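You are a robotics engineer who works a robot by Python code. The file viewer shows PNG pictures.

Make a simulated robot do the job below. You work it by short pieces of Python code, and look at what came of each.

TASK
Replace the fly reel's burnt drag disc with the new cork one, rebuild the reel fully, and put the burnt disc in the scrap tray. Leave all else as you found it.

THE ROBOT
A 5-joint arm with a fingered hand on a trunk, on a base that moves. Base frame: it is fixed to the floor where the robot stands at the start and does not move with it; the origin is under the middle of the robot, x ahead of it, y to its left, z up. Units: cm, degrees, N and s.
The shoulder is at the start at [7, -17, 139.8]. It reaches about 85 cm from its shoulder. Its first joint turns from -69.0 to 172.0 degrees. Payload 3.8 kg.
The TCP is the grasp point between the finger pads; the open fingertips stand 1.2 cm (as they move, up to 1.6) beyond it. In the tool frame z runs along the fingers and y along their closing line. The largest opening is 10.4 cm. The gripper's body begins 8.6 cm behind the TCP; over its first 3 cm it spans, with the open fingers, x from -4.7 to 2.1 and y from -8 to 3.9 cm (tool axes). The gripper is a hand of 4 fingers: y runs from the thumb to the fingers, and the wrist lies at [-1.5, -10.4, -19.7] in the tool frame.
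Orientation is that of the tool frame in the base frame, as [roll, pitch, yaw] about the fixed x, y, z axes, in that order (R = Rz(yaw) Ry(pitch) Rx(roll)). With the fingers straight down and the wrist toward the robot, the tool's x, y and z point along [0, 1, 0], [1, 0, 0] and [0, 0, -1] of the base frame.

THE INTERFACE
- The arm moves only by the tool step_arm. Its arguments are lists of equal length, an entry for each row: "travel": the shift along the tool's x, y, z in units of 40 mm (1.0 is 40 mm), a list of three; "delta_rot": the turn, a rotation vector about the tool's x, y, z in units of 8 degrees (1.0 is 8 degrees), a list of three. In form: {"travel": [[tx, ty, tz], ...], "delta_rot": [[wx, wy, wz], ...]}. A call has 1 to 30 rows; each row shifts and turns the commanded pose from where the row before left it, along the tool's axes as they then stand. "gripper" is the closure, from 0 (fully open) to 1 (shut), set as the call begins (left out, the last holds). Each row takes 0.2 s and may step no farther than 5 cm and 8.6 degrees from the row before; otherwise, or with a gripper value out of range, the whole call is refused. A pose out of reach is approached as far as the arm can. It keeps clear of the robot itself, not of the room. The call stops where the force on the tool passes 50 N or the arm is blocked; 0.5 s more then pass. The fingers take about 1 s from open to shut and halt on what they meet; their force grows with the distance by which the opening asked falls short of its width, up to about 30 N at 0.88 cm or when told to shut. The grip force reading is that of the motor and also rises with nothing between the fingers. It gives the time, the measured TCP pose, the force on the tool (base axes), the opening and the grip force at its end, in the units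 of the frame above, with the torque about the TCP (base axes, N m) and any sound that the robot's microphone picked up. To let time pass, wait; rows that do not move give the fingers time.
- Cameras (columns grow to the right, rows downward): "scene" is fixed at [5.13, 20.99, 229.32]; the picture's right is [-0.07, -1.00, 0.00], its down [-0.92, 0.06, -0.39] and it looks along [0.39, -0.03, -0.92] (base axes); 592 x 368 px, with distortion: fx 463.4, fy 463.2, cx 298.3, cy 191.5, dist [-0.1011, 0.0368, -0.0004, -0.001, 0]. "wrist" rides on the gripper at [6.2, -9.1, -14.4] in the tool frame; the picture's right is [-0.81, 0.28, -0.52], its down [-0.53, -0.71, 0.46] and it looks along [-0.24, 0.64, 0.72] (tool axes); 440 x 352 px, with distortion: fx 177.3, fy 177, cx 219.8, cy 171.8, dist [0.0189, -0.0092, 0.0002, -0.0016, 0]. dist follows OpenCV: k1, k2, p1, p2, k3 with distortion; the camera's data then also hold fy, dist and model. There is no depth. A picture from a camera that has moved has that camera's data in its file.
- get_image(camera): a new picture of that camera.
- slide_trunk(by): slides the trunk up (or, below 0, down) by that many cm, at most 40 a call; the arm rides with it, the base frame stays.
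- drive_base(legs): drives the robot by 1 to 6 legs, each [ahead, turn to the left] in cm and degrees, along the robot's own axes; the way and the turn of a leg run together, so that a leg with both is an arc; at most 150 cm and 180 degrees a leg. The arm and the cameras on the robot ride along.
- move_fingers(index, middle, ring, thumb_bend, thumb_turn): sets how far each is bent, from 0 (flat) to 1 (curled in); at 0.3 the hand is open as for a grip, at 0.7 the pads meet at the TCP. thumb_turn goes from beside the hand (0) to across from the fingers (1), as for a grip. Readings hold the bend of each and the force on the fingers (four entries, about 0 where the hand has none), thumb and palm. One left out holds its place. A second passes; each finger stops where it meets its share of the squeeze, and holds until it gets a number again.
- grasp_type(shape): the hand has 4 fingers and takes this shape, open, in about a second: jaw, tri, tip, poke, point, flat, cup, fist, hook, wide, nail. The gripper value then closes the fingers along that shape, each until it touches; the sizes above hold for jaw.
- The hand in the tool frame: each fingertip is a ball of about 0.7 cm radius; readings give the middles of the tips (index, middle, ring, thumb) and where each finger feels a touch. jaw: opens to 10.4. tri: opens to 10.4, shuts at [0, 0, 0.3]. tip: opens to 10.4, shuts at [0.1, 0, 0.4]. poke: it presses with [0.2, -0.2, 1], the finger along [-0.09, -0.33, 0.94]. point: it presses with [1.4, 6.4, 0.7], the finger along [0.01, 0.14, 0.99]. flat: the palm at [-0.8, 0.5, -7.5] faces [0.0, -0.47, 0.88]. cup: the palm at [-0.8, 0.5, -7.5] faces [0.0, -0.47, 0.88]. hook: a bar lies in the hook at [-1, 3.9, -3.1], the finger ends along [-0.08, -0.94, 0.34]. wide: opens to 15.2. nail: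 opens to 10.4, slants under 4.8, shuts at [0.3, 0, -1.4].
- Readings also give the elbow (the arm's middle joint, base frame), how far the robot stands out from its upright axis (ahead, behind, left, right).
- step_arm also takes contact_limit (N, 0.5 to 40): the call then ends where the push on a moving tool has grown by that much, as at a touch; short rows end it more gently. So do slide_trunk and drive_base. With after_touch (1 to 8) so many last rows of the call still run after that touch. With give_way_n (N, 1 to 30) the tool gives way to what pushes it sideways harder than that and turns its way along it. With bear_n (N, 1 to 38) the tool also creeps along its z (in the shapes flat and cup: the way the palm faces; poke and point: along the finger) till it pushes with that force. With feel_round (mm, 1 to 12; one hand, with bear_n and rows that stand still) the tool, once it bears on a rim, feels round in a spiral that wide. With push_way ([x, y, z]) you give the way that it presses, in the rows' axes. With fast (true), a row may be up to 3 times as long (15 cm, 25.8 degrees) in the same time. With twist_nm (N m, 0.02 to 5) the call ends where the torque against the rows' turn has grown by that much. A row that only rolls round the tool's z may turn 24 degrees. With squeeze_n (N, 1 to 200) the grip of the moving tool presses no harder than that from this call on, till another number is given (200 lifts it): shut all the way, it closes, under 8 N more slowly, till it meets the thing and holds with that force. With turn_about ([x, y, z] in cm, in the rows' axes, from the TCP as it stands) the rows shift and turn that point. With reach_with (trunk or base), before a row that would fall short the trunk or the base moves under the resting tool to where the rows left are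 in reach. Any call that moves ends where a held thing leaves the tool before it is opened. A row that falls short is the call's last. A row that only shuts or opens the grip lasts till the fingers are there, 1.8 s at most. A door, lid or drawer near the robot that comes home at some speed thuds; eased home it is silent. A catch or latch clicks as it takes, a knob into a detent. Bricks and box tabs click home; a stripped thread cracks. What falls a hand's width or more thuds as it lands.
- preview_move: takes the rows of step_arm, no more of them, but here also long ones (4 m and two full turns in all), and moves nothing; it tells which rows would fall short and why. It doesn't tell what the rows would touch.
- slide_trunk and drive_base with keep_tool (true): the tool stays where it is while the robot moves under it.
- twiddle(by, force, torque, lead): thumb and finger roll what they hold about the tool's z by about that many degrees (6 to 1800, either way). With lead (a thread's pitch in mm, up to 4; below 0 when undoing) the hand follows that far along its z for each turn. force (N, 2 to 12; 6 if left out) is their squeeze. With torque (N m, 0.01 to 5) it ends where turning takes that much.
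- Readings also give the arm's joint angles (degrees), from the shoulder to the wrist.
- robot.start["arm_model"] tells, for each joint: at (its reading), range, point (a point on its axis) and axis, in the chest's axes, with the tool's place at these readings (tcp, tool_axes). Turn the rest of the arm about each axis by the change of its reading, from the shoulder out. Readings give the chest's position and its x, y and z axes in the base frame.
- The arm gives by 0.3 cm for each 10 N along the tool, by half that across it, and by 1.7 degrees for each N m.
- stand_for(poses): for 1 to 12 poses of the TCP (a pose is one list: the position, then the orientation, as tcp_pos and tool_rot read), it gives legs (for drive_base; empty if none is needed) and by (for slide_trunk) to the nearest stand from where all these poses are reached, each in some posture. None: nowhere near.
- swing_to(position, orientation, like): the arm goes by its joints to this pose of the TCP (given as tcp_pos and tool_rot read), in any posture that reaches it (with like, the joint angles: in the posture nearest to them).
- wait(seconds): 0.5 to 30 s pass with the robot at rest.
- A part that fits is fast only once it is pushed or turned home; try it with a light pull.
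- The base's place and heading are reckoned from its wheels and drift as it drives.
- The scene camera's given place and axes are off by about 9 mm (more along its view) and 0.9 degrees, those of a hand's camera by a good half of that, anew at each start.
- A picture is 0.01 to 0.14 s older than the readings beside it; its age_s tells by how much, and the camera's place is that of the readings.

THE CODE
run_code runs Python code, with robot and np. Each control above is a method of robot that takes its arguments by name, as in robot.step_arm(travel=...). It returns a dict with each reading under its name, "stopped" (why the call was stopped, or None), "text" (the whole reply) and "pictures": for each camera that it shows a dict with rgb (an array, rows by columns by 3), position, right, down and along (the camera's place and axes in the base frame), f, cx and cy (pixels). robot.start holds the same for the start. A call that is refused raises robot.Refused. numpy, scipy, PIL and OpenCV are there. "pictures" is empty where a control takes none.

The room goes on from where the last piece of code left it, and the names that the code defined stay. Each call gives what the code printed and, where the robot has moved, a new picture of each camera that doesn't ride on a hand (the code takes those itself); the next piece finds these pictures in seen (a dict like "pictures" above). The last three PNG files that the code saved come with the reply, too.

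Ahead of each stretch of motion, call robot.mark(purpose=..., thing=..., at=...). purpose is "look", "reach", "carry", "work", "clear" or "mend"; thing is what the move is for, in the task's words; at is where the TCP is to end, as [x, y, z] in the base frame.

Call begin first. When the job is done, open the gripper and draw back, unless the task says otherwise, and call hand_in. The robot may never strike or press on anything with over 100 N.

Request:
begin()

```text
The code runs in /workdir/runs/start0.
time: 0.0
tcp_pos: [45.99, -41.07, 102.89]
tool_rot: [180.0, -0.1, 90.0]
contact_force: [0.6, -0.8, 0.4]
torque: [-0.01, 0.02, -0.03]
opening: 10.36
gripper_force: 0.1
shape: jaw
bend: [0.3, 0.3, 0.3, 0.3, 0.97]
finger forces: [0.0, 0.0, 0.0, 0.0, 0.1, 0.0]
fingertips: [[0.58, 5.75, 0.28], [-1.1, 5.93, 0.42], [-2.85, 5.92, 0.02], [-0.01, -5.89, 0.21]]
joint angles: [-53.0, 116.0, 0.0, 107.5, 0.0, -17.4, 116.0]
elbow: [20.71, -47.37, 146.33]
trunk travel left (down, up): [-85.0, 9.0]
robot x, y, heading: [-0.3, -0.09, 0.2]
stands out: [53.6, 27.2, 30.9, 54.8]
chest position: [-0.03, -0.05, 139.88]
chest axes: [[1.0, 0.0, 0.0], [0.0, 1.0, 0.0003], [0.0, -0.0003, 1.0]]
at 0 s; pictures: scene
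```

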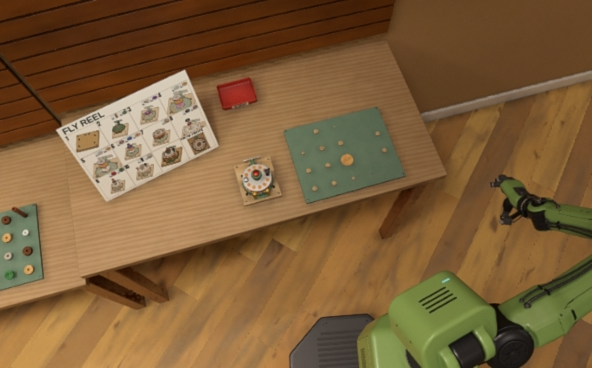

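```python
import cv2, json
from PIL import Image
s=robot.start
print({k:v for k,v in s.items() if k not in('pictures','text')})
for k,p in s['pictures'].items():
    print(k,{a:b for a,b in p.items() if a!='rgb'})
im=s['pictures']['scene']['rgb']
def up(im,box,k,name):
    x0,y0,x1,y1=box
    c=cv2.resize(im[y0:y1,x0:x1],None,fx=k,fy=k,interpolation=cv2.INTER_CUBIC)
    Image.fromarray(c).save(name)
up(im,(45,60,230,210),6,'a.png')
up(im,(205,65,415,215),6,'b.png')
w=robot.get_image(camera='wrist')
print(w['text'])
up(w['pictures']['wrist']['rgb'],(0,0,440,352),2,'c.png')
```

```text
{'stopped': None, 'time': 0.0, 'tcp_pos': [45.99, -41.07, 102.89], 'tool_rot': [180.0, -0.1, 90.0], 'contact_force': [0.6, -0.8, 0.4], 'torque': [-0.01, 0.02, -0.03], 'opening': 10.36, 'gripper_force': 0.1, 'shape': 'jaw', 'bend': [0.3, 0.3, 0.3, 0.3, 0.97], 'finger forces': [0.0, 0.0, 0.0, 0.0, 0.1, 0.0], 'fingertips': [[0.58, 5.75, 0.28], [-1.1, 5.93, 0.42], [-2.85, 5.92, 0.02], [-0.01, -5.89, 0.21]], 'joint angles': [-53.0, 116.0, 0.0, 107.5, 0.0, -17.4, 116.0], 'elbow': [20.71, -47.37, 146.33], 'trunk travel left (down, up)': [-85.0, 9.0], 'robot x, y, heading': [-0.3, -0.09, 0.2], 'stands out': [53.6, 27.2, 30.9, 54.8], 'chest position': [-0.03, -0.05, 139.88], 'chest axes': [[1.0, 0.0, 0.0], [0.0, 1.0, 0.0003], [0.0, -0.0003, 1.0]], 'arm_model': {'at': [-53.0, 116.04, 0.0, 107.46, 0.0, -17.45, 116.04], 'range': [[-66.0, 170.0], [-23.0, 147.0], [0.0, 0.0], [2.0, 144.0], [0.0, 0.0], [-115.0, 115.0], [-172.0, 172.0]], 'point': [[6.99, -10.0, 0.01], [6.99, -16.92, 0.01], [10.56, -26.07, 2.7], [20.68, -47.43, 6.62], [26.46, -47.52, -0.97], [35.5, -42.33, -17.18], [38.81, -42.33, -21.58]], 'axis': [[0.0, -1.0, 0.0003], [-0.6019, 0.0002, 0.7986], [0.0, 0.0, 0.0], [0.7175, 0.4391, 0.5407], [0.0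, 0.0, 0.0], [0.7175, 0.4391, 0.5407], [0.6018, -0.0001, -0.7986]], 'slides': [False, False, False, False, False, False, False], 'tcp': [45.95, -40.83, -36.91], 'tool_axes': [[-0.0001, 1.0, -0.0001], [1.0, 0.0001, 0.0], [0.0, -0.0001, -1.0]]}}
scene {'position': array([  5.13,  20.99, 229.32]), 'right': array([-0.07  , -0.9975,  0.    ]), 'down': array([-0.9173,  0.0643, -0.3929]), 'along': array([ 0.3919, -0.0275, -0.9196]), 'f': 463.4, 'cx': 298.3, 'cy': 191.5, 'fy': 463.2, 'dist': array([-0.1011,  0.0368, -0.0004, -0.001 ,  0.    ]), 'model': 'radial', 'age_s': 0.103}
wrist {'position': array([ 36.87, -34.68, 117.16]), 'right': array([ 0.2753, -0.8114,  0.5158]), 'down': array([-0.7137, -0.5319, -0.4558]), 'along': array([ 0.6441, -0.2426, -0.7254]), 'f': 177.3, 'cx': 219.8, 'cy': 171.8, 'fy': 177.0, 'dist': array([ 0.0189, -0.0092,  0.0002, -0.0016,  0.    ]), 'model': 'radial', 'age_s': 0.128}
taken
at 0 s; pictures: a.png, b.png, c.png
```

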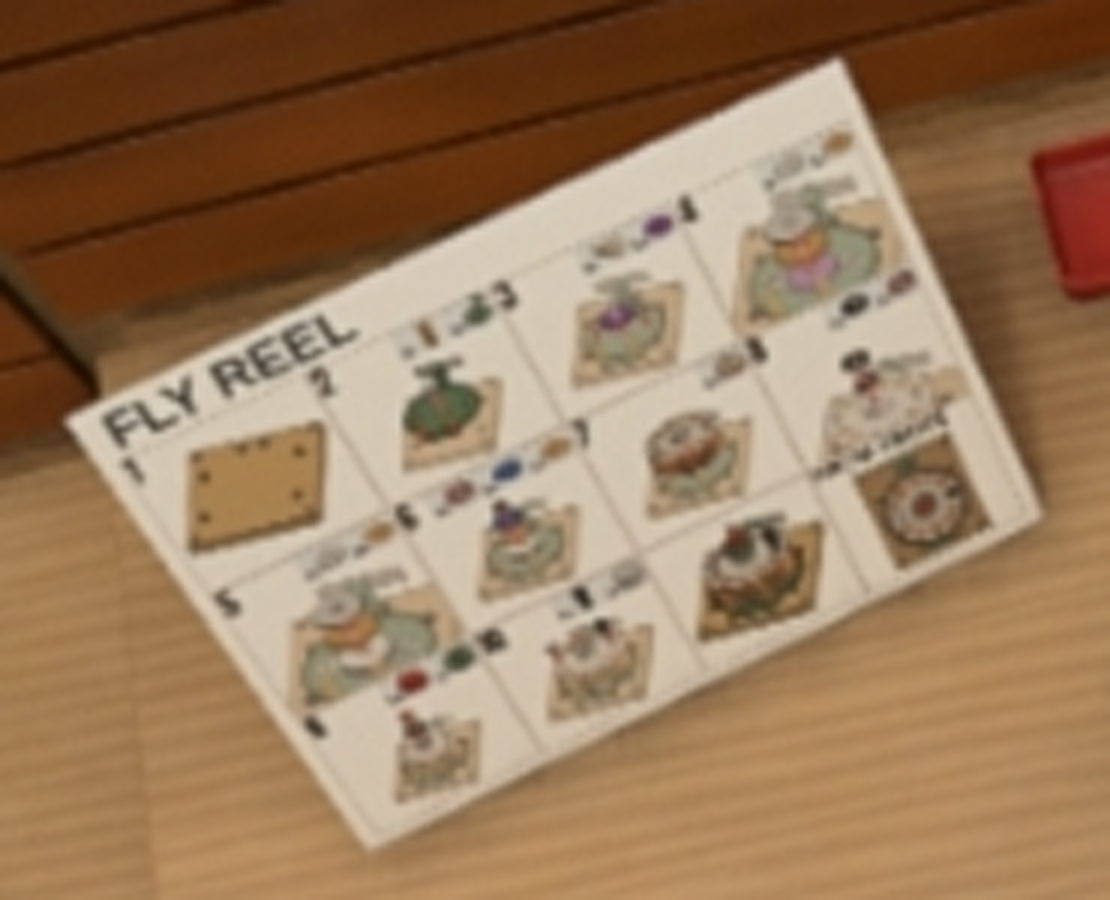

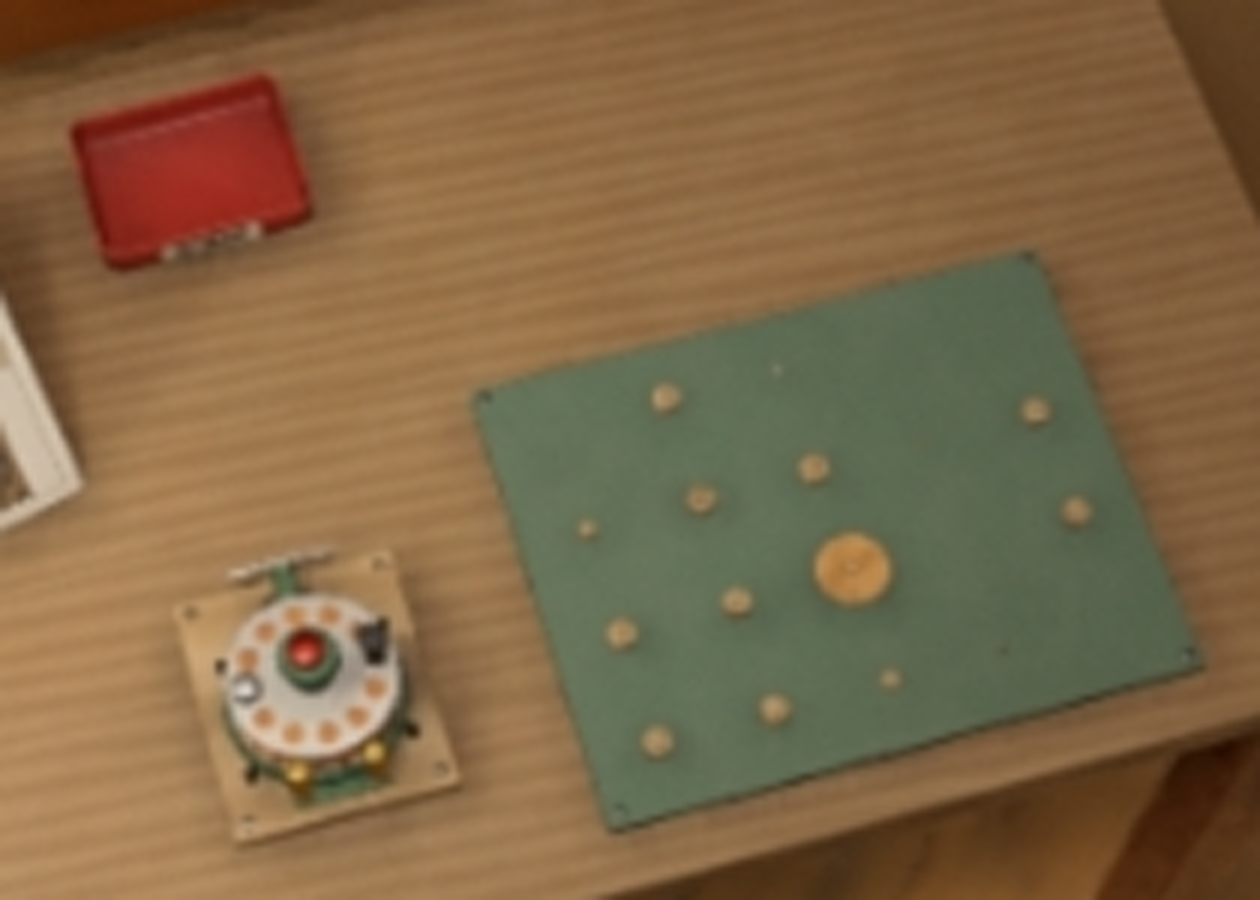

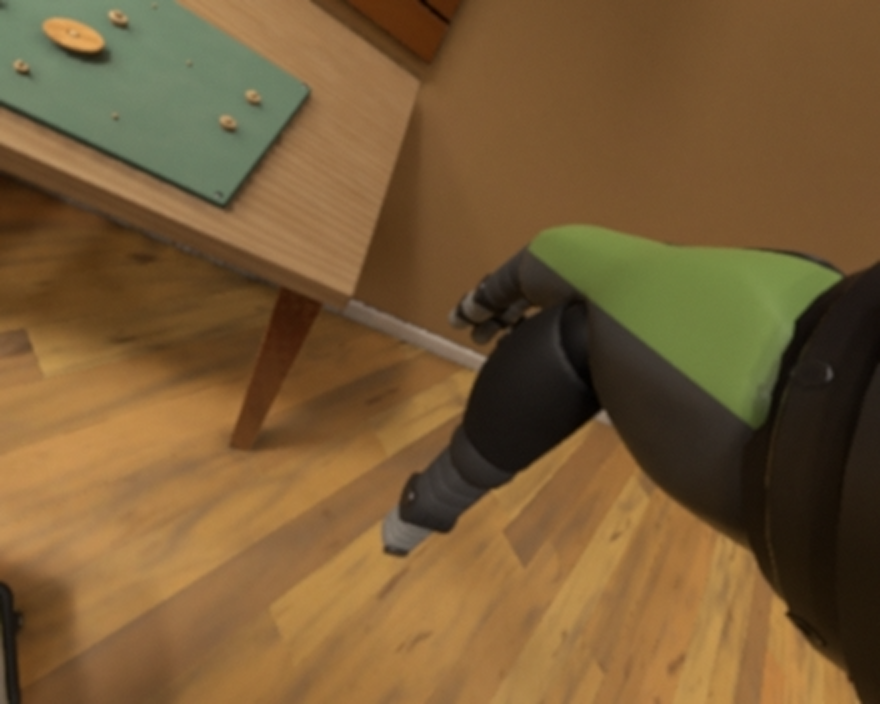

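```python
def grab(cam,n=6):
    ps=[robot.get_image(camera=cam)['pictures'][cam] for _ in range(n)]
    p=dict(ps[-1]); p['rgb']=np.mean([q['rgb'].astype(np.float32) for q in ps],0).round().astype(np.uint8)
    p['rgbf']=np.mean([q['rgb'].astype(np.float32) for q in ps],0)
    return p
def Kof(p): return np.array([[p['f'],0,p['cx']],[0,p['fy'],p['cy']],[0,0,1.]])
def Rof(p): return np.array([p['right'],p['down'],p['along']])
def ray(p,uv):
    n=cv2.undistortPoints(np.array([[uv]],float),Kof(p),np.array(p['dist'],float))[0,0]
    d=Rof(p).T@np.array([n[0],n[1],1]); return np.array(p['position'],float),d/np.linalg.norm(d)
def onz(p,uv,z):
    o,d=ray(p,uv); return o+d*(z-o[2])/d[2]
def proj(p,X):
    X=np.atleast_2d(np.array(X,float)); c=(X-p['position'])@Rof(p).T
    return cv2.projectPoints(c,np.zeros(3),np.zeros(3),Kof(p),np.array(p['dist'],float))[0][:,0]
def tri(obs):
    A=np.zeros((3,3));b=np.zeros(3);rs=[]
    for p,uv in obs:
        o,d=ray(p,uv);M=np.eye(3)-np.outer(d,d);A+=M;b+=M@o;rs.append((o,M))
    X=np.linalg.solve(A,b);return X,[round(float(np.linalg.norm(M@(X-o))),2) for o,M in rs]
S0=grab('scene',12);W0=grab('wrist',4)
def sc(x,y): return (205+(x+.5)/6-.5,65+(y+.5)/6-.5)
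def wc(x,y): return ((x+.5)/2-.5,(y+.5)/2-.5)
for n,a,b in [('cork',(852,568),(73,35)),('matFR',(1205,664),(226,205)),('matBR',(1034,250),(310,88)),('peg',(1076,511),(228,122)),('peg',(1036,410),(253,96)),('peg',(891,678),(21,66)),('peg',(814,467),(118,17))]:
    print(n,tri([(S0,sc(*a)),(W0,wc(*b))]))
print('corner',tri([(S0,(446,174)),(W0,wc(352,293))]))
def sharp(p,box,k,name,amt=1.2,sg=1.0):
    x0,y0,x1,y1=box
    f=p['rgbf'] if 'rgbf' in p else p['rgb'].astype(np.float32)
    c=cv2.resize(f[y0:y1,x0:x1],None,fx=k,fy=k,interpolation=cv2.INTER_LANCZOS4)
    c=c+amt*(c-cv2.GaussianBlur(c,(0,0),k*sg))
    Image.fromarray(np.clip(c,0,255).astype(np.uint8)).save(name)
sharp(S0,(50,62,225,205),8,'a.png')
sharp(S0,(228,148,290,212),14,'b.png')
sharp(S0,(0,190,100,310),8,'c.png')
```

```text
cork (array([73.05636988,  0.72945741, 88.63432371]), [2.71, 2.71])
matFR (array([ 67.04959551, -18.94839376,  86.40280236]), [2.48, 2.48])
matBR (array([ 95.80836297, -12.58129619,  86.42625392]), [2.35, 2.35])
peg (array([ 76.82635983, -12.50455694,  87.52513971]), [2.48, 2.48])
peg (array([ 83.79937652, -11.02888575,  87.51503865]), [2.42, 2.42])
peg (array([66.12877656, -0.94152324, 88.4515476 ]), [2.68, 2.68])
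peg (array([80.03073238,  2.2729391 , 88.24530747]), [2.65, 2.65])
corner (array([ 68.92785574, -34.35229373,  82.56510234]), [2.12, 2.12])
at 0 s; pictures: a.png, b.png, c.png
```

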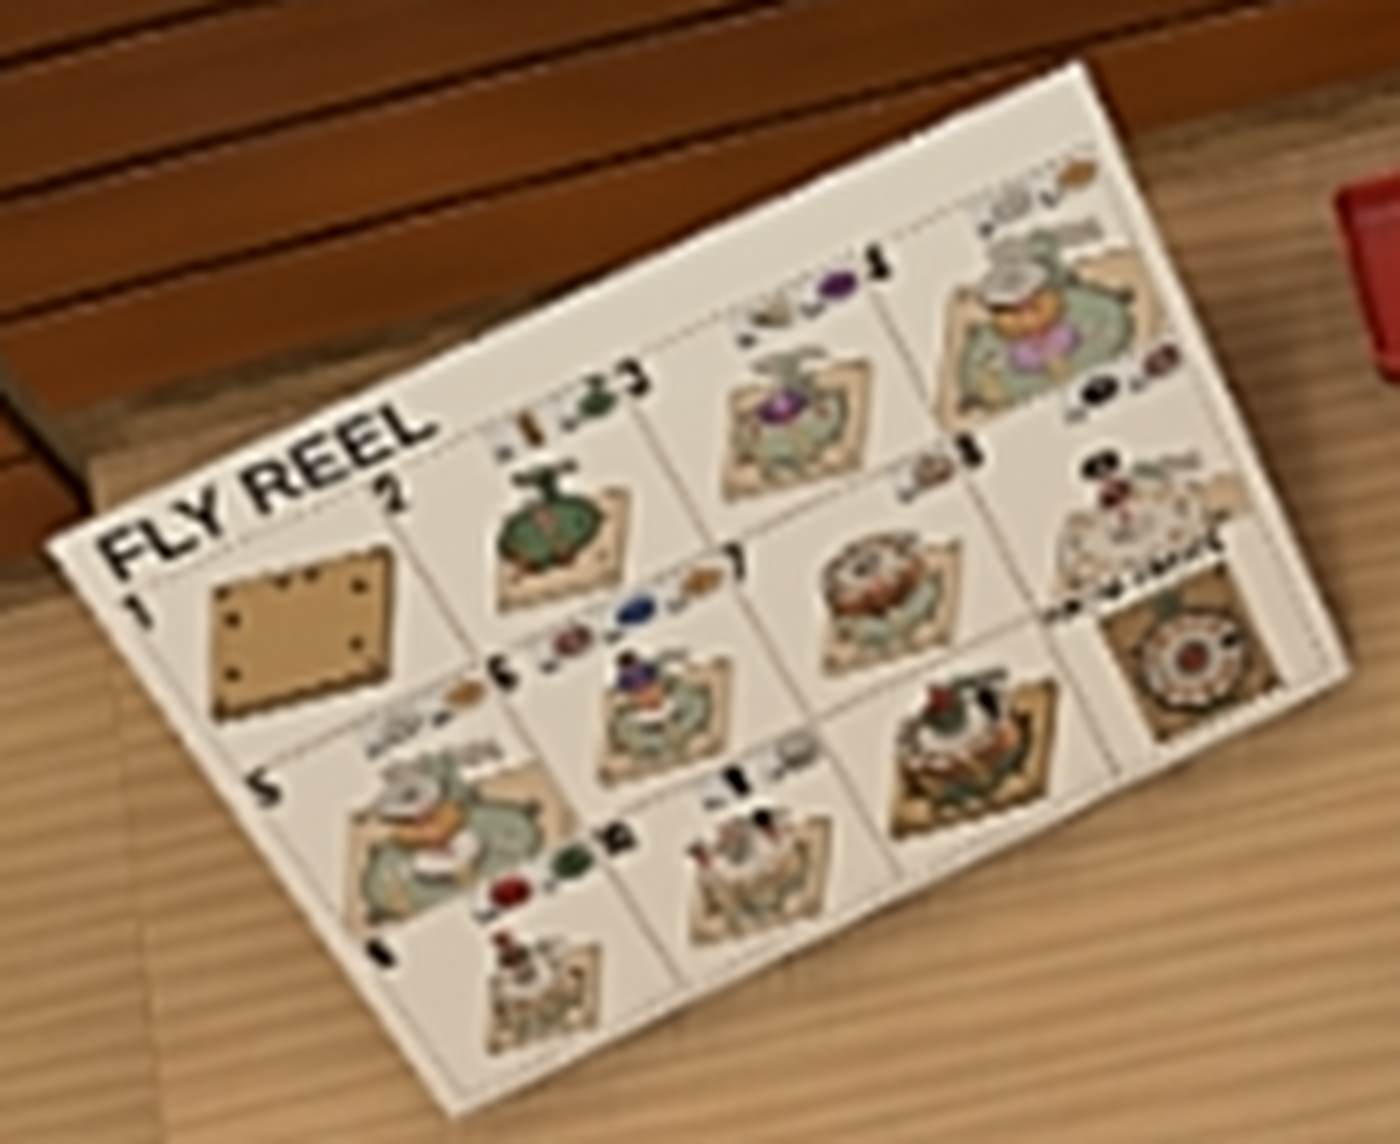

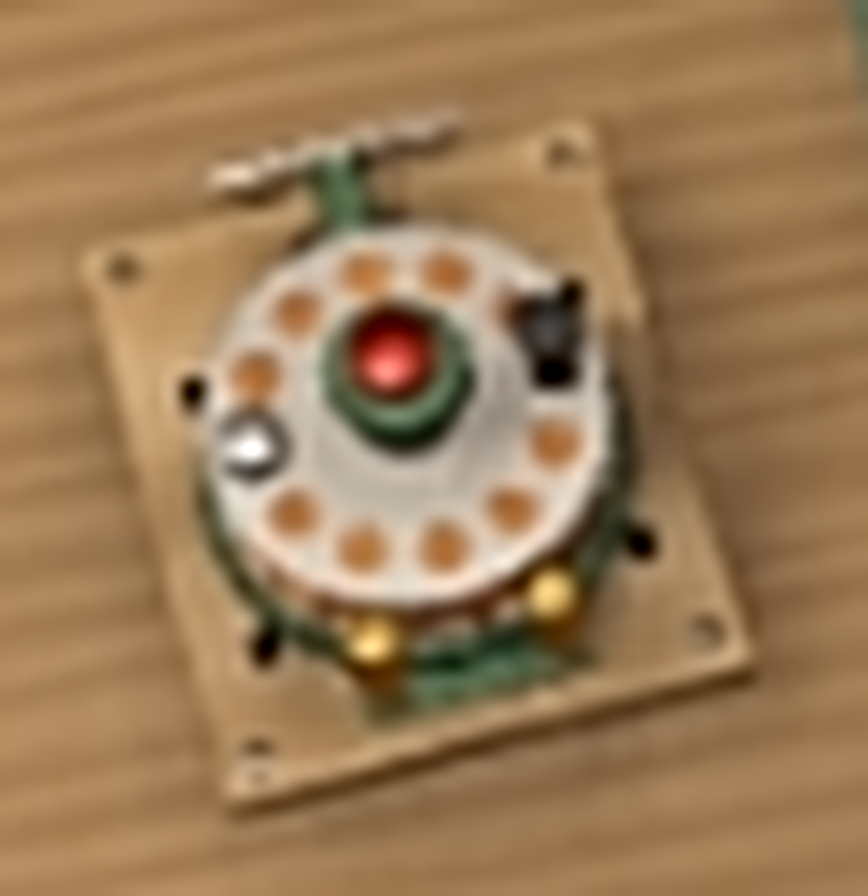

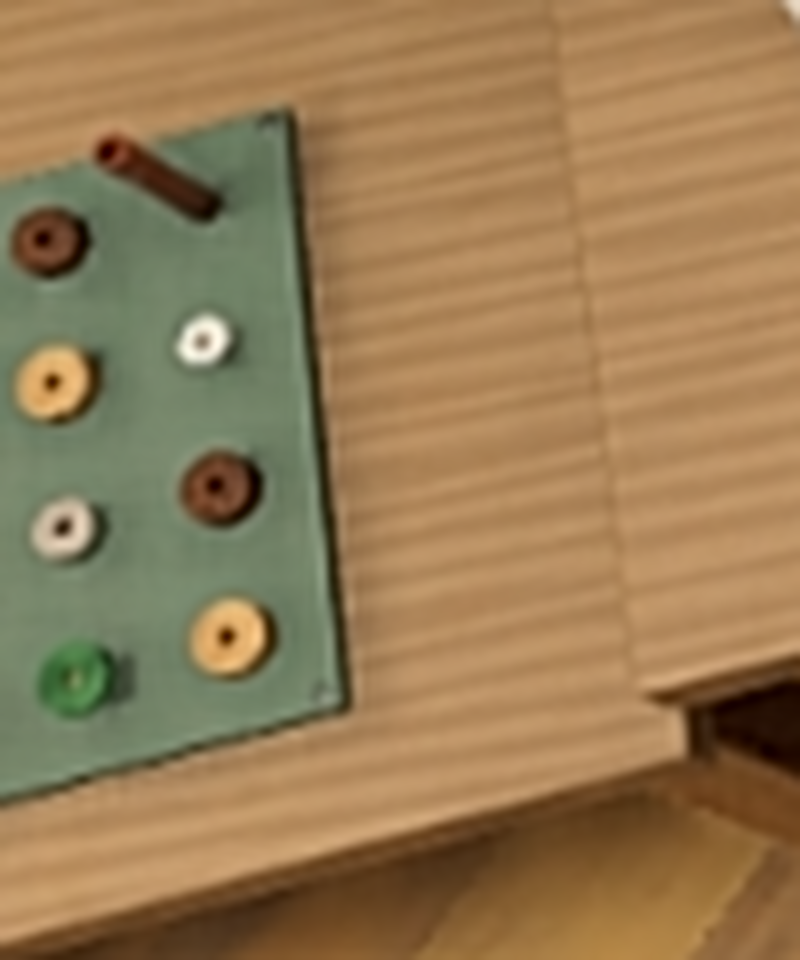

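```python
from scipy.spatial.transform import Rotation as Rot
from scipy.optimize import least_squares
AM=robot.start['arm_model']
act=[0,1,3,5,6]
def fk(q,full=False):
    # q: 5 joint angles; chest axes
    R=np.eye(3);t=np.zeros(3);pts=[]
    for j,a in zip(act,q):
        ax=np.array(AM['axis'][j]);ax=ax/np.linalg.norm(ax);pt=np.array(AM['point'][j])
        pts.append(R@pt+t)
        Rj=Rot.from_rotvec(ax*np.radians(a-AM['at'][j])).as_matrix()
        t=R@(pt-Rj@pt)+t;R=R@Rj
    T=np.array(AM['tool_axes']).T
    if full: return R@np.array(AM['tcp'])+t,R@T,pts
    return R@np.array(AM['tcp'])+t,R@T
lo=np.array([AM['range'][j][0] for j in act]);hi=np.array([AM['range'][j][1] for j in act])
q0=np.array([AM['at'][j] for j in act])
def Rdown(yaw): return Rot.from_euler('xyz',[180,0,yaw],degrees=True).as_matrix()
def ik(xy,R,qi=None):
    def f(q):
        p,Rq=fk(q);return np.r_[p[:2]-xy,Rot.from_matrix(Rq@R.T).as_rotvec()*30]
    r=least_squares(f,np.clip(q0 if qi is None else qi,lo+.1,hi-.1),bounds=(lo,hi))
    return r.x,fk(r.x)[0][2],np.linalg.norm(r.fun)
for n,uv,z in [('reel',sc(310,680),90),('cork',sc(852,568),87),('tray',sc(195,180),86),('matFL',sc(612,830),85.5),('matFR',sc(1205,664),85.5),('matBL',sc(472,395),85.5),('matBR',sc(1034,250),85.5),('edgeR',(446,174),85),('edgeL',(81,277),85),('backR',(386,38),85),('sheetBL',(107,201),85),('sheetBR',(218,146),85),('base',(330,316),20)]:
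    print(n,onz(S0,uv,z).round(1))
rng=np.random.default_rng(0)
for yaw in (60,90,110,130,150,180):
    print('yaw',yaw)
    for x in (40,50,60,70):
        row=[]
        for y in (-45,-30,-15,0,15):
            sols=[]
            for qi in [q0,[0,30,80,0,30],[20,20,60,-40,0],[-30,70,100,0,80]]:
                q,z,e=ik(np.array([x,y]),Rdown(yaw),np.array(qi,float))
                if e<.05 and not any(abs(z-zz)<.3 for zz,_ in sols): sols.append((z,q))
            row.append(' '.join('%.0f[%s]'%(z,','.join('%.0f'%a for a in q)) for z,q in sols) or '-')
        print('  x',x,' | '.join(row))
```

```text
reel [70.4 30.4 90. ]
cork [76.7 -0.7 87. ]
tray [106.9  36.6  86. ]
matFL [62.1 14.2 85.5]
matFR [ 69.9 -20.6  85.5]
matBL [90.5 20.4 85.5]
matBR [ 98.5 -14.6  85.5]
edgeR [ 69.6 -35.1  85. ]
edgeL [41.7 88.3 85. ]
backR [131.  -23.1  85. ]
sheetBL [67.7 82.  85. ]
sheetBR [86.1 43.9 85. ]
base [33.4  4.9 20. ]
yaw 60
  x 40 -43[-66,116,111,-40,142] | -46[-14,25,121,-77,43] | - | - | -
  x 50 - | -42[6,20,109,-84,34] | - | - | -
  x 60 - | - | - | - | -
  x 70 - | - | - | - | -
yaw 90
  x 40 -42[-53,99,104,-14,99] | -35[-53,121,132,-42,121] | - | - | -
  x 50 -35[-53,120,96,-6,120] | -32[-53,142,117,-27,142] | - | - | -
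  x 60 -25[-53,136,78,12,136] | - | - | - | -
  x 70 - | - | - | - | -
yaw 110
  x 40 -41[-53,100,97,5,84] | -36[-50,113,126,-23,97] | - | -65[-9,-16,78,-36,-27] | -
  x 50 -32[-48,118,89,14,102] | -28[-43,134,114,-8,119] | - | -66[11,-13,53,-30,-21] | -
  x 60 -13[-42,136,67,40,121] | - | - | -60[29,-12,40,-33,-18] | -
  x 70 - | - | - | -45[46,-12,42,-52,-14] | -
yaw 130
  x 40 -39[-54,104,90,24,72] | -36[-49,114,119,-4,82] | - | - | -71[26,-23,2,2,-35]
  x 50 -27[-46,120,81,36,89] | -24[-38,132,108,14,103] | - | -26[27,-23,118,-115,-35] | -65[32,-23,14,-16,-33]
  x 60 - | - | - | - | -
  x 70 - | - | - | - | -
yaw 150
  x 40 -37[-56,111,83,41,60] | -35[-50,119,112,14,70] | - | - | -
  x 50 -20[-44,125,70,59,78] | -15[-30,136,98,41,93] | - | - | -
  x 60 - | - | - | - | -
  x 70 - | - | - | - | -
yaw 180
  x 40 -35[-62,122,73,62,41] | -32[-52,129,103,38,53] | - | - | -
  x 50 - | - | - | - | -
  x 60 - | - | - | - | -
  x 70 - | - | - | - | -
at 0 s; pictures: none, as the robot has not moved
```

```python
import time
_ax=[np.array(AM['axis'][j])/np.linalg.norm(AM['axis'][j]) for j in act]
_pt=[np.array(AM['point'][j]) for j in act]
_K=[np.array([[0,-a[2],a[1]],[a[2],0,-a[0]],[-a[1],a[0],0]]) for a in _ax]
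_K2=[k@k for k in _K]
_T=Rot.from_matrix(np.array(AM['tool_axes']).T).as_matrix();_tcp=np.array(AM['tcp'])
def fkj(q):
    R=np.eye(3);t=np.zeros(3);A=[];P=[]
    for i in range(5):
        A.append(R@_ax[i]);P.append(R@_pt[i]+t)
        th=np.radians(q[i]-q0[i]);Rj=np.eye(3)+np.sin(th)*_K[i]+(1-np.cos(th))*_K2[i]
        t=R@(_pt[i]-Rj@_pt[i])+t;R=R@Rj
    p=R@_tcp+t;A=np.array(A);P=np.array(P)
    return p,R@_T,np.cross(A,p-P).T,A.T,P
def ikp(p,qi,zdir=np.array([0,0,-1.]),n=40):
    q=np.array(qi,float)
    for it in range(n):
        pp,R,Jv,Jw,_=fkj(q);z=R[:,2]
        e=np.r_[p-pp,30*(zdir-z)]
        if np.linalg.norm(e)<1e-3:break
        J=np.vstack([Jv,30*np.cross(Jw.T,z).T])
        dq=np.degrees(np.linalg.solve(J.T@J+.05*np.eye(5),J.T@e))
        m=np.abs(dq).max()
        if m>15:dq*=15/m
        q=np.clip(q+dq,lo,hi)
    return q,np.degrees(np.arctan2(R[1,0],R[0,0])),np.linalg.norm(e)
ys=list(range(-65,25,7))
for z in (-25,-35,-45,-55):
  for nm,qi in (('low',[20,0,70,-50,0]),('high',q0)):
    print('z',z,nm);print('      '+''.join('%9d'%y for y in ys))
    for x in (35,42,49,56,63,70,77):
        row=''
        for y in ys:
            q,yaw,e=ikp(np.array([x,y,z]),qi)
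            row+='%9s'%('%d/%d'%(yaw,np.min(np.r_[q-lo,hi-q])) if e<.02 else '-')
        print('x%4d '%x+row)
```

```text
-65      -58      -51      -44      -37      -30      -23      -16       -9       -2        5       12       19
x  35         -        -        -        -        -        -        -        -        -        -        -        -        -
x  42         -        -        -        -        -        -        -        -        -        -        -        -        -
x  49     -7/15     -8/3        -        -        -        -        -        -        -        -        -        -        -
x  56     14/32    13/19    19/11     29/7     42/5     57/4     72/5     88/5    104/6    119/5        -        -        -
x  63         -    31/37    34/26    41/20    51/17    63/15    75/14    88/14   101/15    114/8    125/1        -        -
x  70         -        -    48/31    51/36    59/30    68/27    78/26    89/23    99/16   109/10    118/5    124/0        -
x  77         -        -        -        -    68/14    73/34    81/29    89/23    97/17   104/12        -        -        -
z -25 high
            -65      -58      -51      -44      -37      -30      -23      -16       -9       -2        5       12       19
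x  35    137/10        -        -        -        -        -        -        -        -        -        -        -        -
x  42    114/15   145/12        -        -        -        -   153/15        -        -        -        -        -        -
x  49     89/12   112/17   132/18   146/20   147/20   132/16        -        -        -        -        -        -        -
x  56      66/0    84/10    97/16   105/18   104/12     98/0        -        -        -        -        -        -        -
x  63         -        -     78/4     85/5        -        -        -        -        -        -        -        -        -
x  70         -        -        -        -        -        -        -        -        -        -        -        -        -
x  77         -        -        -        -        -        -        -        -        -        -        -        -        -
z -35 low
            -65      -58      -51      -44      -37      -30      -23      -16       -9       -2        5       12       19
x  35         -        -        -        -        -     44/0        -        -        -        -        -        -        -
x  42    -39/10        -        -        -     25/3     49/9     70/7     88/7    107/9        -        -        -        -
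x  49     -7/28    -7/15     2/10    18/10    36/12    55/15    72/17    88/17   105/13    122/3        -        -        -
x  56     16/35    15/33    21/25    32/22    45/21    59/22    74/22    88/23   103/14    117/6        -        -        -
x  63         -    32/33    35/40    42/34    53/31    64/30    76/30    88/23   101/16    113/9    124/3        -        -
x  70         -        -        -    52/41    59/41    68/35    78/29    89/23    99/17   109/11    117/6    124/1        -
x  77         -        -        -        -        -    74/10    81/28    89/23    97/18        -        -        -        -
z -35 high
            -65      -58      -51      -44      -37      -30      -23      -16       -9       -2        5       12       19
x  35    111/12    144/7        -        -        -        -        -        -        -        -        -        -        -
x  42     83/12   111/14   134/12   150/11   152/14        -        -        -        -        -        -        -        -
x  49         -     75/7    88/12    92/13    86/11     83/2        -        -        -        -        -        -        -
x  56         -        -     70/0     75/3     79/3        -        -        -        -        -        -        -        -
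x  63         -        -        -        -        -        -        -        -        -        -        -        -        -
x  70         -        -        -        -        -        -        -        -        -        -        -        -        -
x  77         -        -        -        -        -        -        -        -        -        -        -        -        -
z -45 low
            -65      -58      -51      -44      -37      -30      -23      -16       -9       -2        5       12       19
x  35    -69/19        -        -    -12/3    37/20    59/14    75/11    88/11    102/9        -        -        -        -
x  42    -26/30   -31/15   -11/14    17/23    41/30    59/24    74/21    88/20   103/12    118/1        -        -        -
x  49      3/39     4/36    14/32    30/32    46/35    61/36    75/33    88/23   102/14    116/5        -        -        -
x  56         -    22/44    29/45    39/42    51/41    64/39    76/31    88/23   101/15    113/8    126/1        -        -
x  63         -        -    40/37    47/47    56/42    67/36    78/30    89/23   100/16   110/10    120/4    129/0        -
x  70         -        -        -        -    62/34    70/34    79/29    89/23    98/17   107/12    115/7        -        -
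x  77         -        -        -        -        -        -        -        -        -        -        -        -        -
z -45 high
            -65      -58      -51      -44      -37      -30      -23      -16       -9       -2        5       12       19
x  35         -    78/12   103/12    83/13        -        -        -        -        -        -        -        -        -
x  42         -        -        -        -        -        -        -        -        -        -        -        -        -
x  49         -        -        -        -        -        -        -        -        -        -        -        -        -
x  56         -        -        -        -        -        -        -        -        -        -        -        -        -
x  63         -        -        -        -        -        -        -        -        -        -        -        -        -
x  70         -        -        -        -        -        -        -        -        -        -        -        -        -
x  77         -        -        -        -        -        -        -        -        -        -        -        -        -
z -55 low
            -65      -58      -51      -44      -37      -30      -23      -16       -9       -2        5       12       19
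x  35    -33/29        -     2/37    38/45    56/38    69/34    79/31    89/23    99/12    109/1        -        -        -
x  42      0/31     4/49    20/50    38/54    54/47    66/42    78/33    89/23    99/14    111/5        -        -        -
x  49         -    21/41    30/54    42/50    55/45    67/39    78/31    89/23   100/15    111/8    123/1        -        -
x  56         -        -    39/38    47/47    57/42    68/36    78/30    89/23    99/16   109/10    120/4    130/0        -
x  63         -        -        -    54/12    61/39    70/34    79/29    89/23    98/17   108/12    116/7        -        -
x  70         -        -        -        -        -        -        -        -        -        -        -        -        -
x  77         -        -        -        -        -        -        -        -        -        -        -        -        -
z -55 high
            -65      -58      -51      -44      -37      -30      -23      -16       -9       -2        5       12       19
x  35         -        -        -        -        -        -        -        -        -        -        -        -        -
x  42         -        -        -        -        -        -        -        -        -        -        -        -        -
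x  49         -        -        -        -        -        -        -        -        -        -        -        -        -
x  56         -        -        -        -        -        -        -        -        -        -        -        -        -
x  63         -        -        -        -        -        -        -        -        -        -        -        -        -
x  70         -        -        -        -        -        -        -        -        -        -        -        -        -
x  77         -        -        -        -        -        -        -        -        -        -        -        -        -
at 0 s; pictures: none, as the robot has not moved
```

```python
def pose(r): return np.array(r['tcp_pos'],float),Rot.from_euler('xyz',r['tool_rot'],degrees=True).as_matrix()
p,R=pose(robot.start)
tips=np.array(robot.start['fingertips'])@R.T+p
def marked(P,box,k,name,pts,amt=1.0):
    x0,y0,x1,y1=box
    f=P['rgbf'] if 'rgbf' in P else P['rgb'].astype(np.float32)
    c=cv2.resize(f[y0:y1,x0:x1],None,fx=k,fy=k,interpolation=cv2.INTER_LANCZOS4)
    c=np.clip(c+amt*(c-cv2.GaussianBlur(c,(0,0),k)),0,255).astype(np.uint8).copy()
    for u,v in pts:
        cv2.drawMarker(c,(int(round((u-x0+.5)*k-.5)),int(round((v-y0+.5)*k-.5))),(255,0,255),cv2.MARKER_CROSS,10,1)
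    Image.fromarray(c).save(name)
print(proj(S0,tips),proj(W0,tips))
marked(S0,(475,160,565,240),10,'a.png',proj(S0,tips))
marked(W0,(170,110,320,300),5,'b.png',proj(W0,tips))
for z in (84,85.5,87):
    print(z,[ (onz(W0,wc(*b),z)[:2].round(1),onz(S0,sc(*a),z)[:2].round(1)) for a,b in [((1205,664),(226,205)),((1034,250),(310,88)),((1003,650),(115,117)),((777,370),(155,7))]])
```

```text
[[491.81346534 201.71638302]
 [496.81537724 200.96572175]
 [502.87361925 200.11216947]
 [502.79343747 238.53242425]] [[230.52356034 164.47800199]
 [240.92386902 171.31296567]
 [253.70039022 177.32922476]
 [202.22395276 268.72855136]]
84 [(array([ 66.2, -17.3]), array([ 70.6, -21. ])), (array([ 96.7, -10.2]), array([ 99.5, -15. ])), (array([68. , -4.3]), array([72.3, -9.3])), (array([88.6,  7.8]), array([91.9,  1.8]))]
85.5 [(array([ 64.9, -18.1]), array([ 69.9, -20.6])), (array([ 94. , -11.3]), array([ 98.5, -14.6])), (array([66.6, -5.6]), array([71.6, -9. ])), (array([86.2,  5.9]), array([91.,  2.]))]
87 [(array([ 63.6, -18.8]), array([ 69.2, -20.1])), (array([ 91.3, -12.4]), array([ 97.5, -14.3])), (array([65.2, -7. ]), array([70.9, -8.7])), (array([83.9,  4. ]), array([90.1,  2.2]))]
at 0 s; pictures: a.png, b.png
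```

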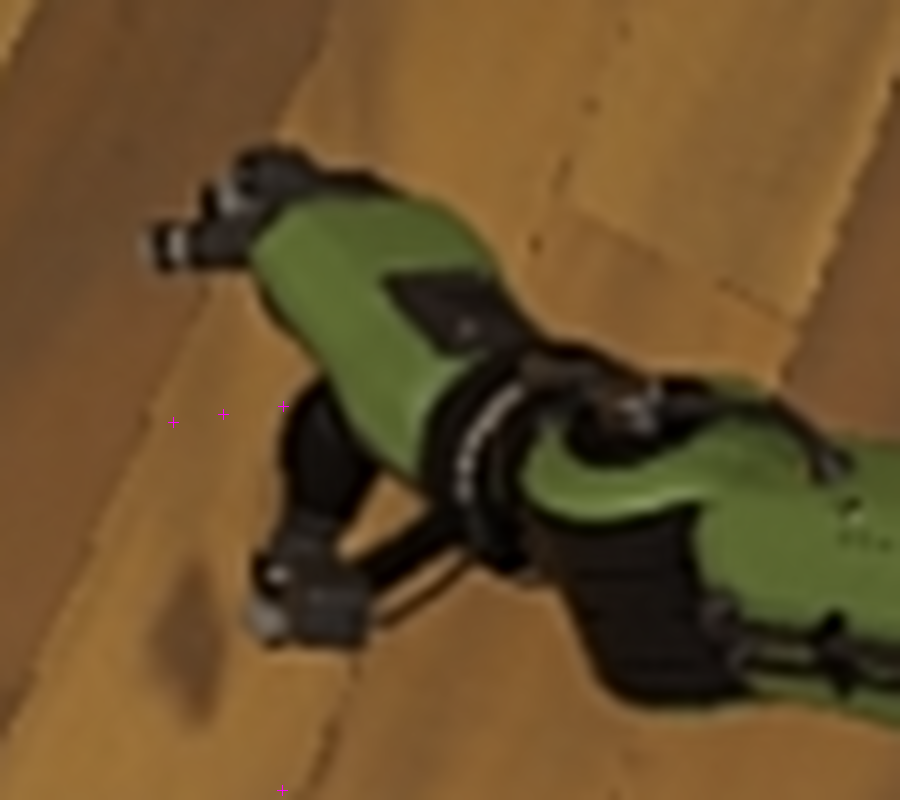

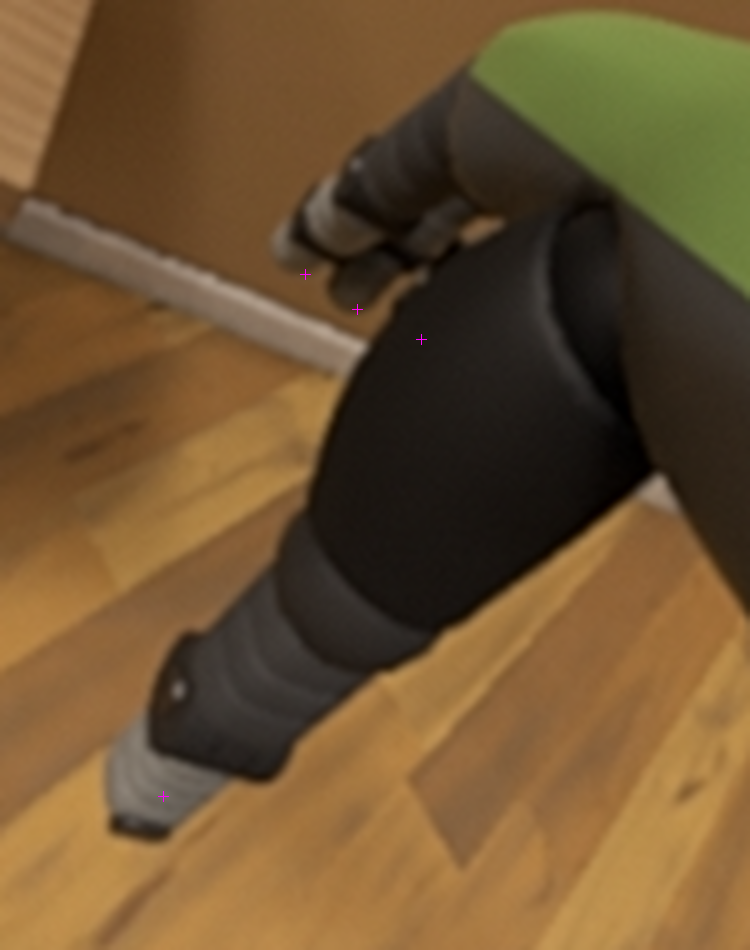

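```python
def adj(P,d):
    Q=dict(P);Rc=Rot.from_rotvec(np.radians(d[3:6])).as_matrix()@Rof(P)
    Q['right'],Q['down'],Q['along']=Rc;Q['position']=P['position']+Rof(P).T@d[:3];return Q
prs=[((1205,664),(226,205),0),((1034,250),(310,88),0),((1003,650),(115,117),.3),((777,370),(155,7),.3),((852,568),(73,35),1.5),((1076,511),(228,122),.8),((1036,410),(253,96),.8),((891,678),(21,66),.8),((814,467),(118,17),.8)]
def res(x):
    S=adj(S0,x[:6]);W=adj(W0,x[6:12]);r=[x[:3]/.9,x[3:6]/.9,x[6:9]/.4,x[9:12]/.5]
    r.append((proj(S,tips[[0,3]])-[[490.7,184.2],[501.5,221.5]]).ravel()/1.)
    r.append((proj(W,tips[[0,1,3]])-[[228.5,158],[240,166],[199,266]]).ravel()/1.5)
    for a,b,h in prs: r.append((onz(S,sc(*a),x[12]+h)-onz(W,wc(*b),x[12]+h))[:2]/.3)
    return np.concatenate(r)
f=least_squares(res,np.r_[np.zeros(12),86]);print(f.x.round(2),f.cost)
SD=f.x[:6];S=adj(S0,SD);zm=f.x[12]
for n,uv,z in [('reel',sc(313,675),zm+5),('cork',sc(852,568),zm+1.5),('tray',sc(195,180),zm),('matFL',sc(612,830),zm),('matFR',sc(1205,664),zm),('edgeR',(446,174),zm-.5),('edgeL',(81,277),zm-.5),('sheetBL',(107,201),zm),('sheetBR',(218,146),zm),('base',(330,316),20)]:
    print(n,onz(S,uv,z).round(1))
pegpx=[(666,397),(777,370),(1036,410),(814,467),(701,498),(587,528),(1076,511),(852,568),(737,600),(622,632),(1003,650),(891,678),(775,708),(657,741)]
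pegs0=np.array([onz(S,sc(*a),zm+1) for a in pegpx]);print(pegs0.round(1))
reel0=onz(S,sc(313,675),zm+5);tray0=onz(S,sc(195,180),zm)
for hd,rel,ch in [(12,(46,-12),143),(12,(46,-12),139.9),(20,(48,-13),139.9)]:
    Rb=Rot.from_euler('z',hd,degrees=True).as_matrix();b=reel0-Rb@np.r_[rel,0];b[2]=0
    print('heading',hd,'base',b.round(1),'tray rel',(Rb.T@(tray0-b)).round(1))
    for X in [reel0]+list(pegs0):
        l=Rb.T@(X-b);o=[]
        for z in (zm+1.5,zm+9,zm+18):
            q,yaw,e=ikp(np.r_[l[:2],z-ch],[20,0,70,-50,0]);o.append('%d/%d'%(yaw,np.min(np.r_[q-lo,hi-q])) if e<.02 else '-')
        print('  ',l[:2].round(0),o)
```

```text
[ 1.100e-01  8.100e-01  2.000e-02  1.720e+00 -7.000e-02 -1.500e-01
  2.700e-01  4.200e-01  4.700e-01  4.200e-01  1.700e-01 -4.200e-01
  8.678e+01] 8.046012190727685
reel [64.  30.  91.8]
cork [69.9 -0.1 88.3]
tray [99.2 36.2 86.8]
matFL [55.8 14.4 86.8]
matFR [ 63.2 -19.5  86.8]
edgeR [ 62.9 -33.7  86.3]
edgeL [36.3 87.2 86.3]
sheetBL [61.2 80.4 86.8]
sheetBR [78.8 43.2 86.8]
base [26.2  5.3 20. ]
[[ 81.7   9.3  87.8]
 [ 83.    2.7  87.8]
 [ 79.4 -12.   87.8]
 [ 76.6   1.2  87.8]
 [ 75.1   7.9  87.8]
 [ 73.6  14.4  87.8]
 [ 72.7 -13.4  87.8]
 [ 70.1  -0.2  87.8]
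 [ 68.6   6.4  87.8]
 [ 67.1  13.   87.8]
 [ 64.5  -8.1  87.8]
 [ 63.2  -1.6  87.8]
 [ 61.9   5.   87.8]
 [ 60.4  11.6  87.8]]
heading 12 base [16.5 32.1  0. ] tray rel [ 81.7 -13.3  86.8]
   [ 46. -12.] ['95/18', '96/17', '97/17']
   [ 59. -36.] ['60/40', '56/42', '52/31']
   [ 59. -43.] ['51/45', '46/47', '40/32']
   [ 52. -56.] ['28/36', '18/47', '8/27']
   [ 52. -43.] ['46/48', '39/42', '30/22']
   [ 52. -36.] ['57/43', '52/42', '45/23']
   [ 52. -29.] ['68/37', '65/39', '60/24']
   [ 46. -56.] ['15/55', '-1/31', '-18/9']
   [ 46. -43.] ['42/52', '31/35', '17/11']
   [ 46. -36.] ['56/46', '48/38', '38/16']
   [ 45. -29.] ['67/39', '63/33', '56/20']
   [ 39. -49.] ['19/46', '-20/10', '-']
   [ 39. -43.] ['40/48', '22/28', '-']
   [ 39. -36.] ['56/41', '46/27', '29/9']
   [ 39. -29.] ['68/37', '63/22', '53/9']
heading 12 base [16.5 32.1  0. ] tray rel [ 81.7 -13.3  86.8]
   [ 46. -12.] ['95/18', '96/17', '98/15']
   [ 59. -36.] ['59/41', '55/42', '50/25']
   [ 59. -43.] ['49/46', '44/44', '39/27']
   [ 52. -56.] ['24/46', '14/40', '5/22']
   [ 52. -43.] ['43/49', '36/35', '28/16']
   [ 52. -36.] ['55/44', '50/35', '43/17']
   [ 52. -29.] ['67/38', '63/36', '59/18']
   [ 46. -56.] ['8/45', '-8/23', '-21/4']
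   [ 46. -43.] ['38/47', '26/26', '13/4']
   [ 46. -36.] ['53/45', '45/31', '35/9']
   [ 45. -29.] ['66/41', '61/28', '54/13']
   [ 39. -49.] ['7/33', '-', '-']
   [ 39. -43.] ['34/42', '12/16', '-']
   [ 39. -36.] ['52/35', '40/23', '24/0']
   [ 39. -29.] ['66/31', '60/17', '50/5']
heading 20 base [14.5 25.8  0. ] tray rel [ 83.1 -19.2  86.8]
   [ 48. -13.] ['94/19', '94/19', '95/17']
   [ 58. -39.] ['54/43', '49/41', '44/24']
   [ 57. -45.] ['43/48', '37/41', '31/23']
   [ 48. -58.] ['13/52', '0/31', '-10/13']
   [ 50. -44.] ['39/50', '29/31', '20/12']
   [ 51. -38.] ['52/46', '45/34', '38/15']
   [ 52. -31.] ['64/40', '60/36', '54/17']
   [ 41. -57.] ['-8/34', '-44/7', '-']
   [ 43. -43.] ['35/45', '20/23', '-']
   [ 44. -37.] ['51/44', '42/30', '30/6']
   [ 45. -30.] ['64/40', '59/28', '52/12']
   [ 35. -49.] ['-6/23', '-', '-']
   [ 36. -42.] ['34/38', '7/12', '-']
   [ 37. -36.] ['53/33', '40/21', '-']
   [ 38. -29.] ['67/30', '60/17', '50/5']
at 0 s; pictures: none, as the robot has not moved
```

```python
def show(r,keys=('stopped','time','tcp_pos','tool_rot','contact_force','torque','opening','gripper_force')):
    print({k:r.get(k) for k in keys})
robot.mark(purpose='reach',thing='fly reel',at=[64,30,108])
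r=robot.slide_trunk(by=5);show(r)
r=robot.drive_base(legs=[[0,60],[32.5,0]]);print(r['text'])
G1=grab('wrist',8)
sharp(G1,(0,0,440,352),3,'a.png',.6)
```

```text
{'stopped': None, 'time': 1.2, 'tcp_pos': [45.87, -41.03, 107.77], 'tool_rot': [-179.9, -0.1, 90.0], 'contact_force': [-0.8, 0.1, 0.2], 'torque': [-0.02, 0.0, 0.0], 'opening': 10.36, 'gripper_force': 0.0}
time: 6.2
tcp_pos: [74.72, 49.15, 107.88]
tool_rot: [180.0, -0.1, 150.4]
contact_force: [-0.7, 0.5, -0.5]
torque: [0.02, -0.03, 0.01]
opening: 10.36
gripper_force: 0.0
shape: jaw
bend: [0.3, 0.3, 0.3, 0.3, 0.97]
finger forces: [0.0, 0.0, 0.0, 0.0, 0.0, 0.1]
fingertips: [[0.58, 5.75, 0.28], [-1.1, 5.93, 0.42], [-2.85, 5.92, 0.02], [-0.01, -5.89, 0.21]]
joint angles: [-53.1, 116.1, 0.0, 107.5, 0.0, -17.4, 116.1]
elbow: [68.37, 24.22, 151.4]
trunk travel left (down, up): [-90.0, 4.0]
robot x, y, heading: [16.63, 29.82, 60.2]
stands out: [53.3, 27.2, 30.9, 54.8]
chest position: [16.39, 29.46, 144.91]
chest axes: [[0.4943, 0.8693, 0.002], [-0.8693, 0.4943, 0.0002], [-0.0008, -0.0018, 1.0]]
at 6 s; pictures: scene, a.png
```

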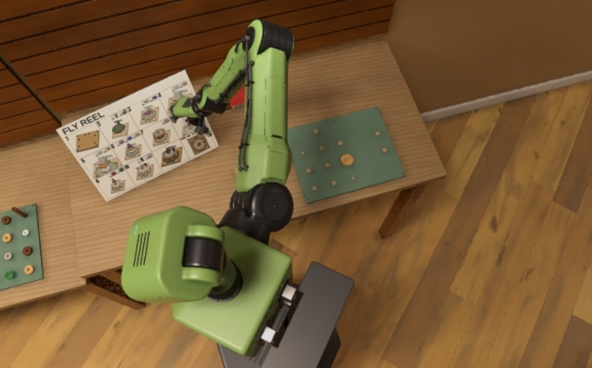

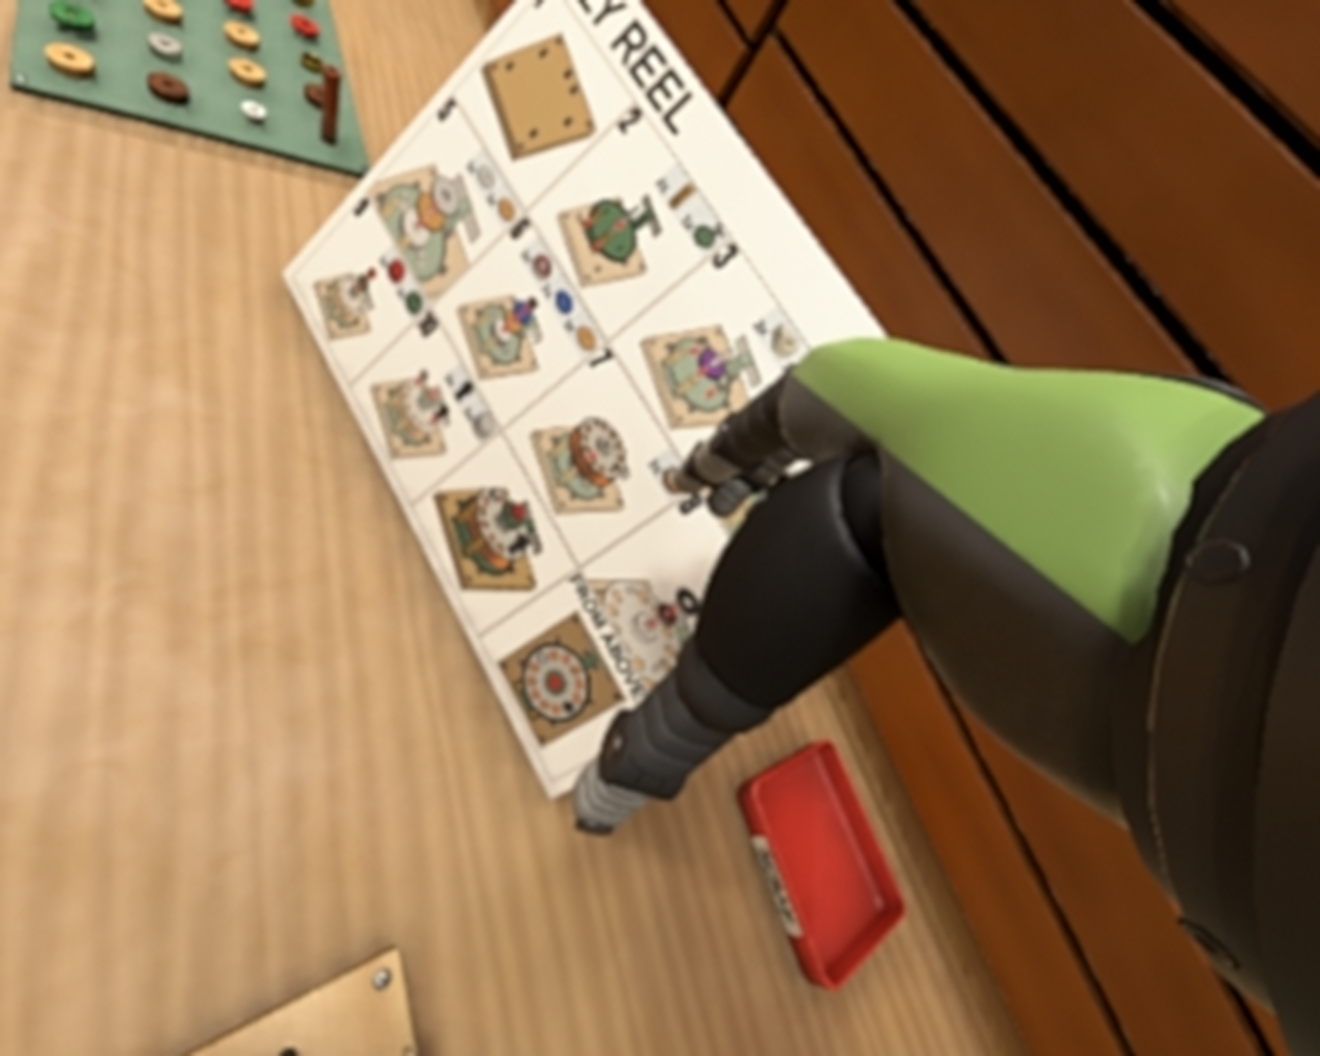

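```python
G1=grab('wrist',24);SG1=grab('scene',4);rG1=r
def w3(x,y): return ((x+.5)/3-.5,(y+.5)/3-.5)
def und(P,uv): return cv2.undistortPoints(np.array([uv],float),Kof(P),np.array(P['dist'],float))[0]
def rect(P,src,dst,size,name,amt=1.5,sg=6):
    H,_=cv2.findHomography(np.array(dst,float),und(P,src))
    xx,yy=np.meshgrid(np.arange(size[0]),np.arange(size[1]))
    n=cv2.perspectiveTransform(np.stack([xx,yy],-1).reshape(1,-1,2).astype(float),H)[0]
    uv=cv2.projectPoints(np.c_[n,np.ones(len(n))],np.zeros(3),np.zeros(3),Kof(P),np.array(P['dist'],float))[0].reshape(size[1],size[0],2).astype(np.float32)
    c=cv2.remap(P['rgbf'],uv[...,0],uv[...,1],cv2.INTER_LANCZOS4)
    c=np.clip(c+amt*(c-cv2.GaussianBlur(c,(0,0),sg)),0,255).astype(np.uint8)
    Image.fromarray(c).save(name);return c
c=rect(G1,[w3(283,274),w3(553,798),w3(607,348),w3(510,218)],[(20,1180),(1700,1180),(860,500),(445,500)],(1720,1200),'a.png',1.5,9)
```

```text
Traceback (most recent call last):
  File "code8", line 12, in <module>
    c=rect(G1,[w3(283,274),w3(553,798),w3(607,348),w3(510,218)],[(20,1180),(1700,1180),(860,500),(445,500)],(1720,1200),'a.png',1.5,9)
  File "code8", line 5, in rect
    H,_=cv2.findHomography(np.array(dst,float),und(P,src))
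        ~~~~~~~~~~~~~~~~~~^^^^^^^^^^^^^^^^^^^^^^^^^^^^^^^^
cv2.error: OpenCV(4.12.0) /io/opencv/modules/calib3d/src/fundam.cpp:390: error: (-28:Unknown error code -28) The input arrays should have at least 4 corresponding point sets to calculate Homography in function 'findHomography'
at 6 s; pictures: none, as the robot has not moved
```

```python
def und(P,uv): return cv2.undistortPoints(np.array(uv,float).reshape(-1,1,2),Kof(P),np.array(P['dist'],float)).reshape(-1,2)
c=rect(G1,[w3(283,274),w3(553,798),w3(607,348),w3(510,218)],[(20,1180),(1700,1180),(860,500),(445,500)],(1720,1200),'a.png',1.5,9)
```

```text
at 6 s; pictures: a.png
```

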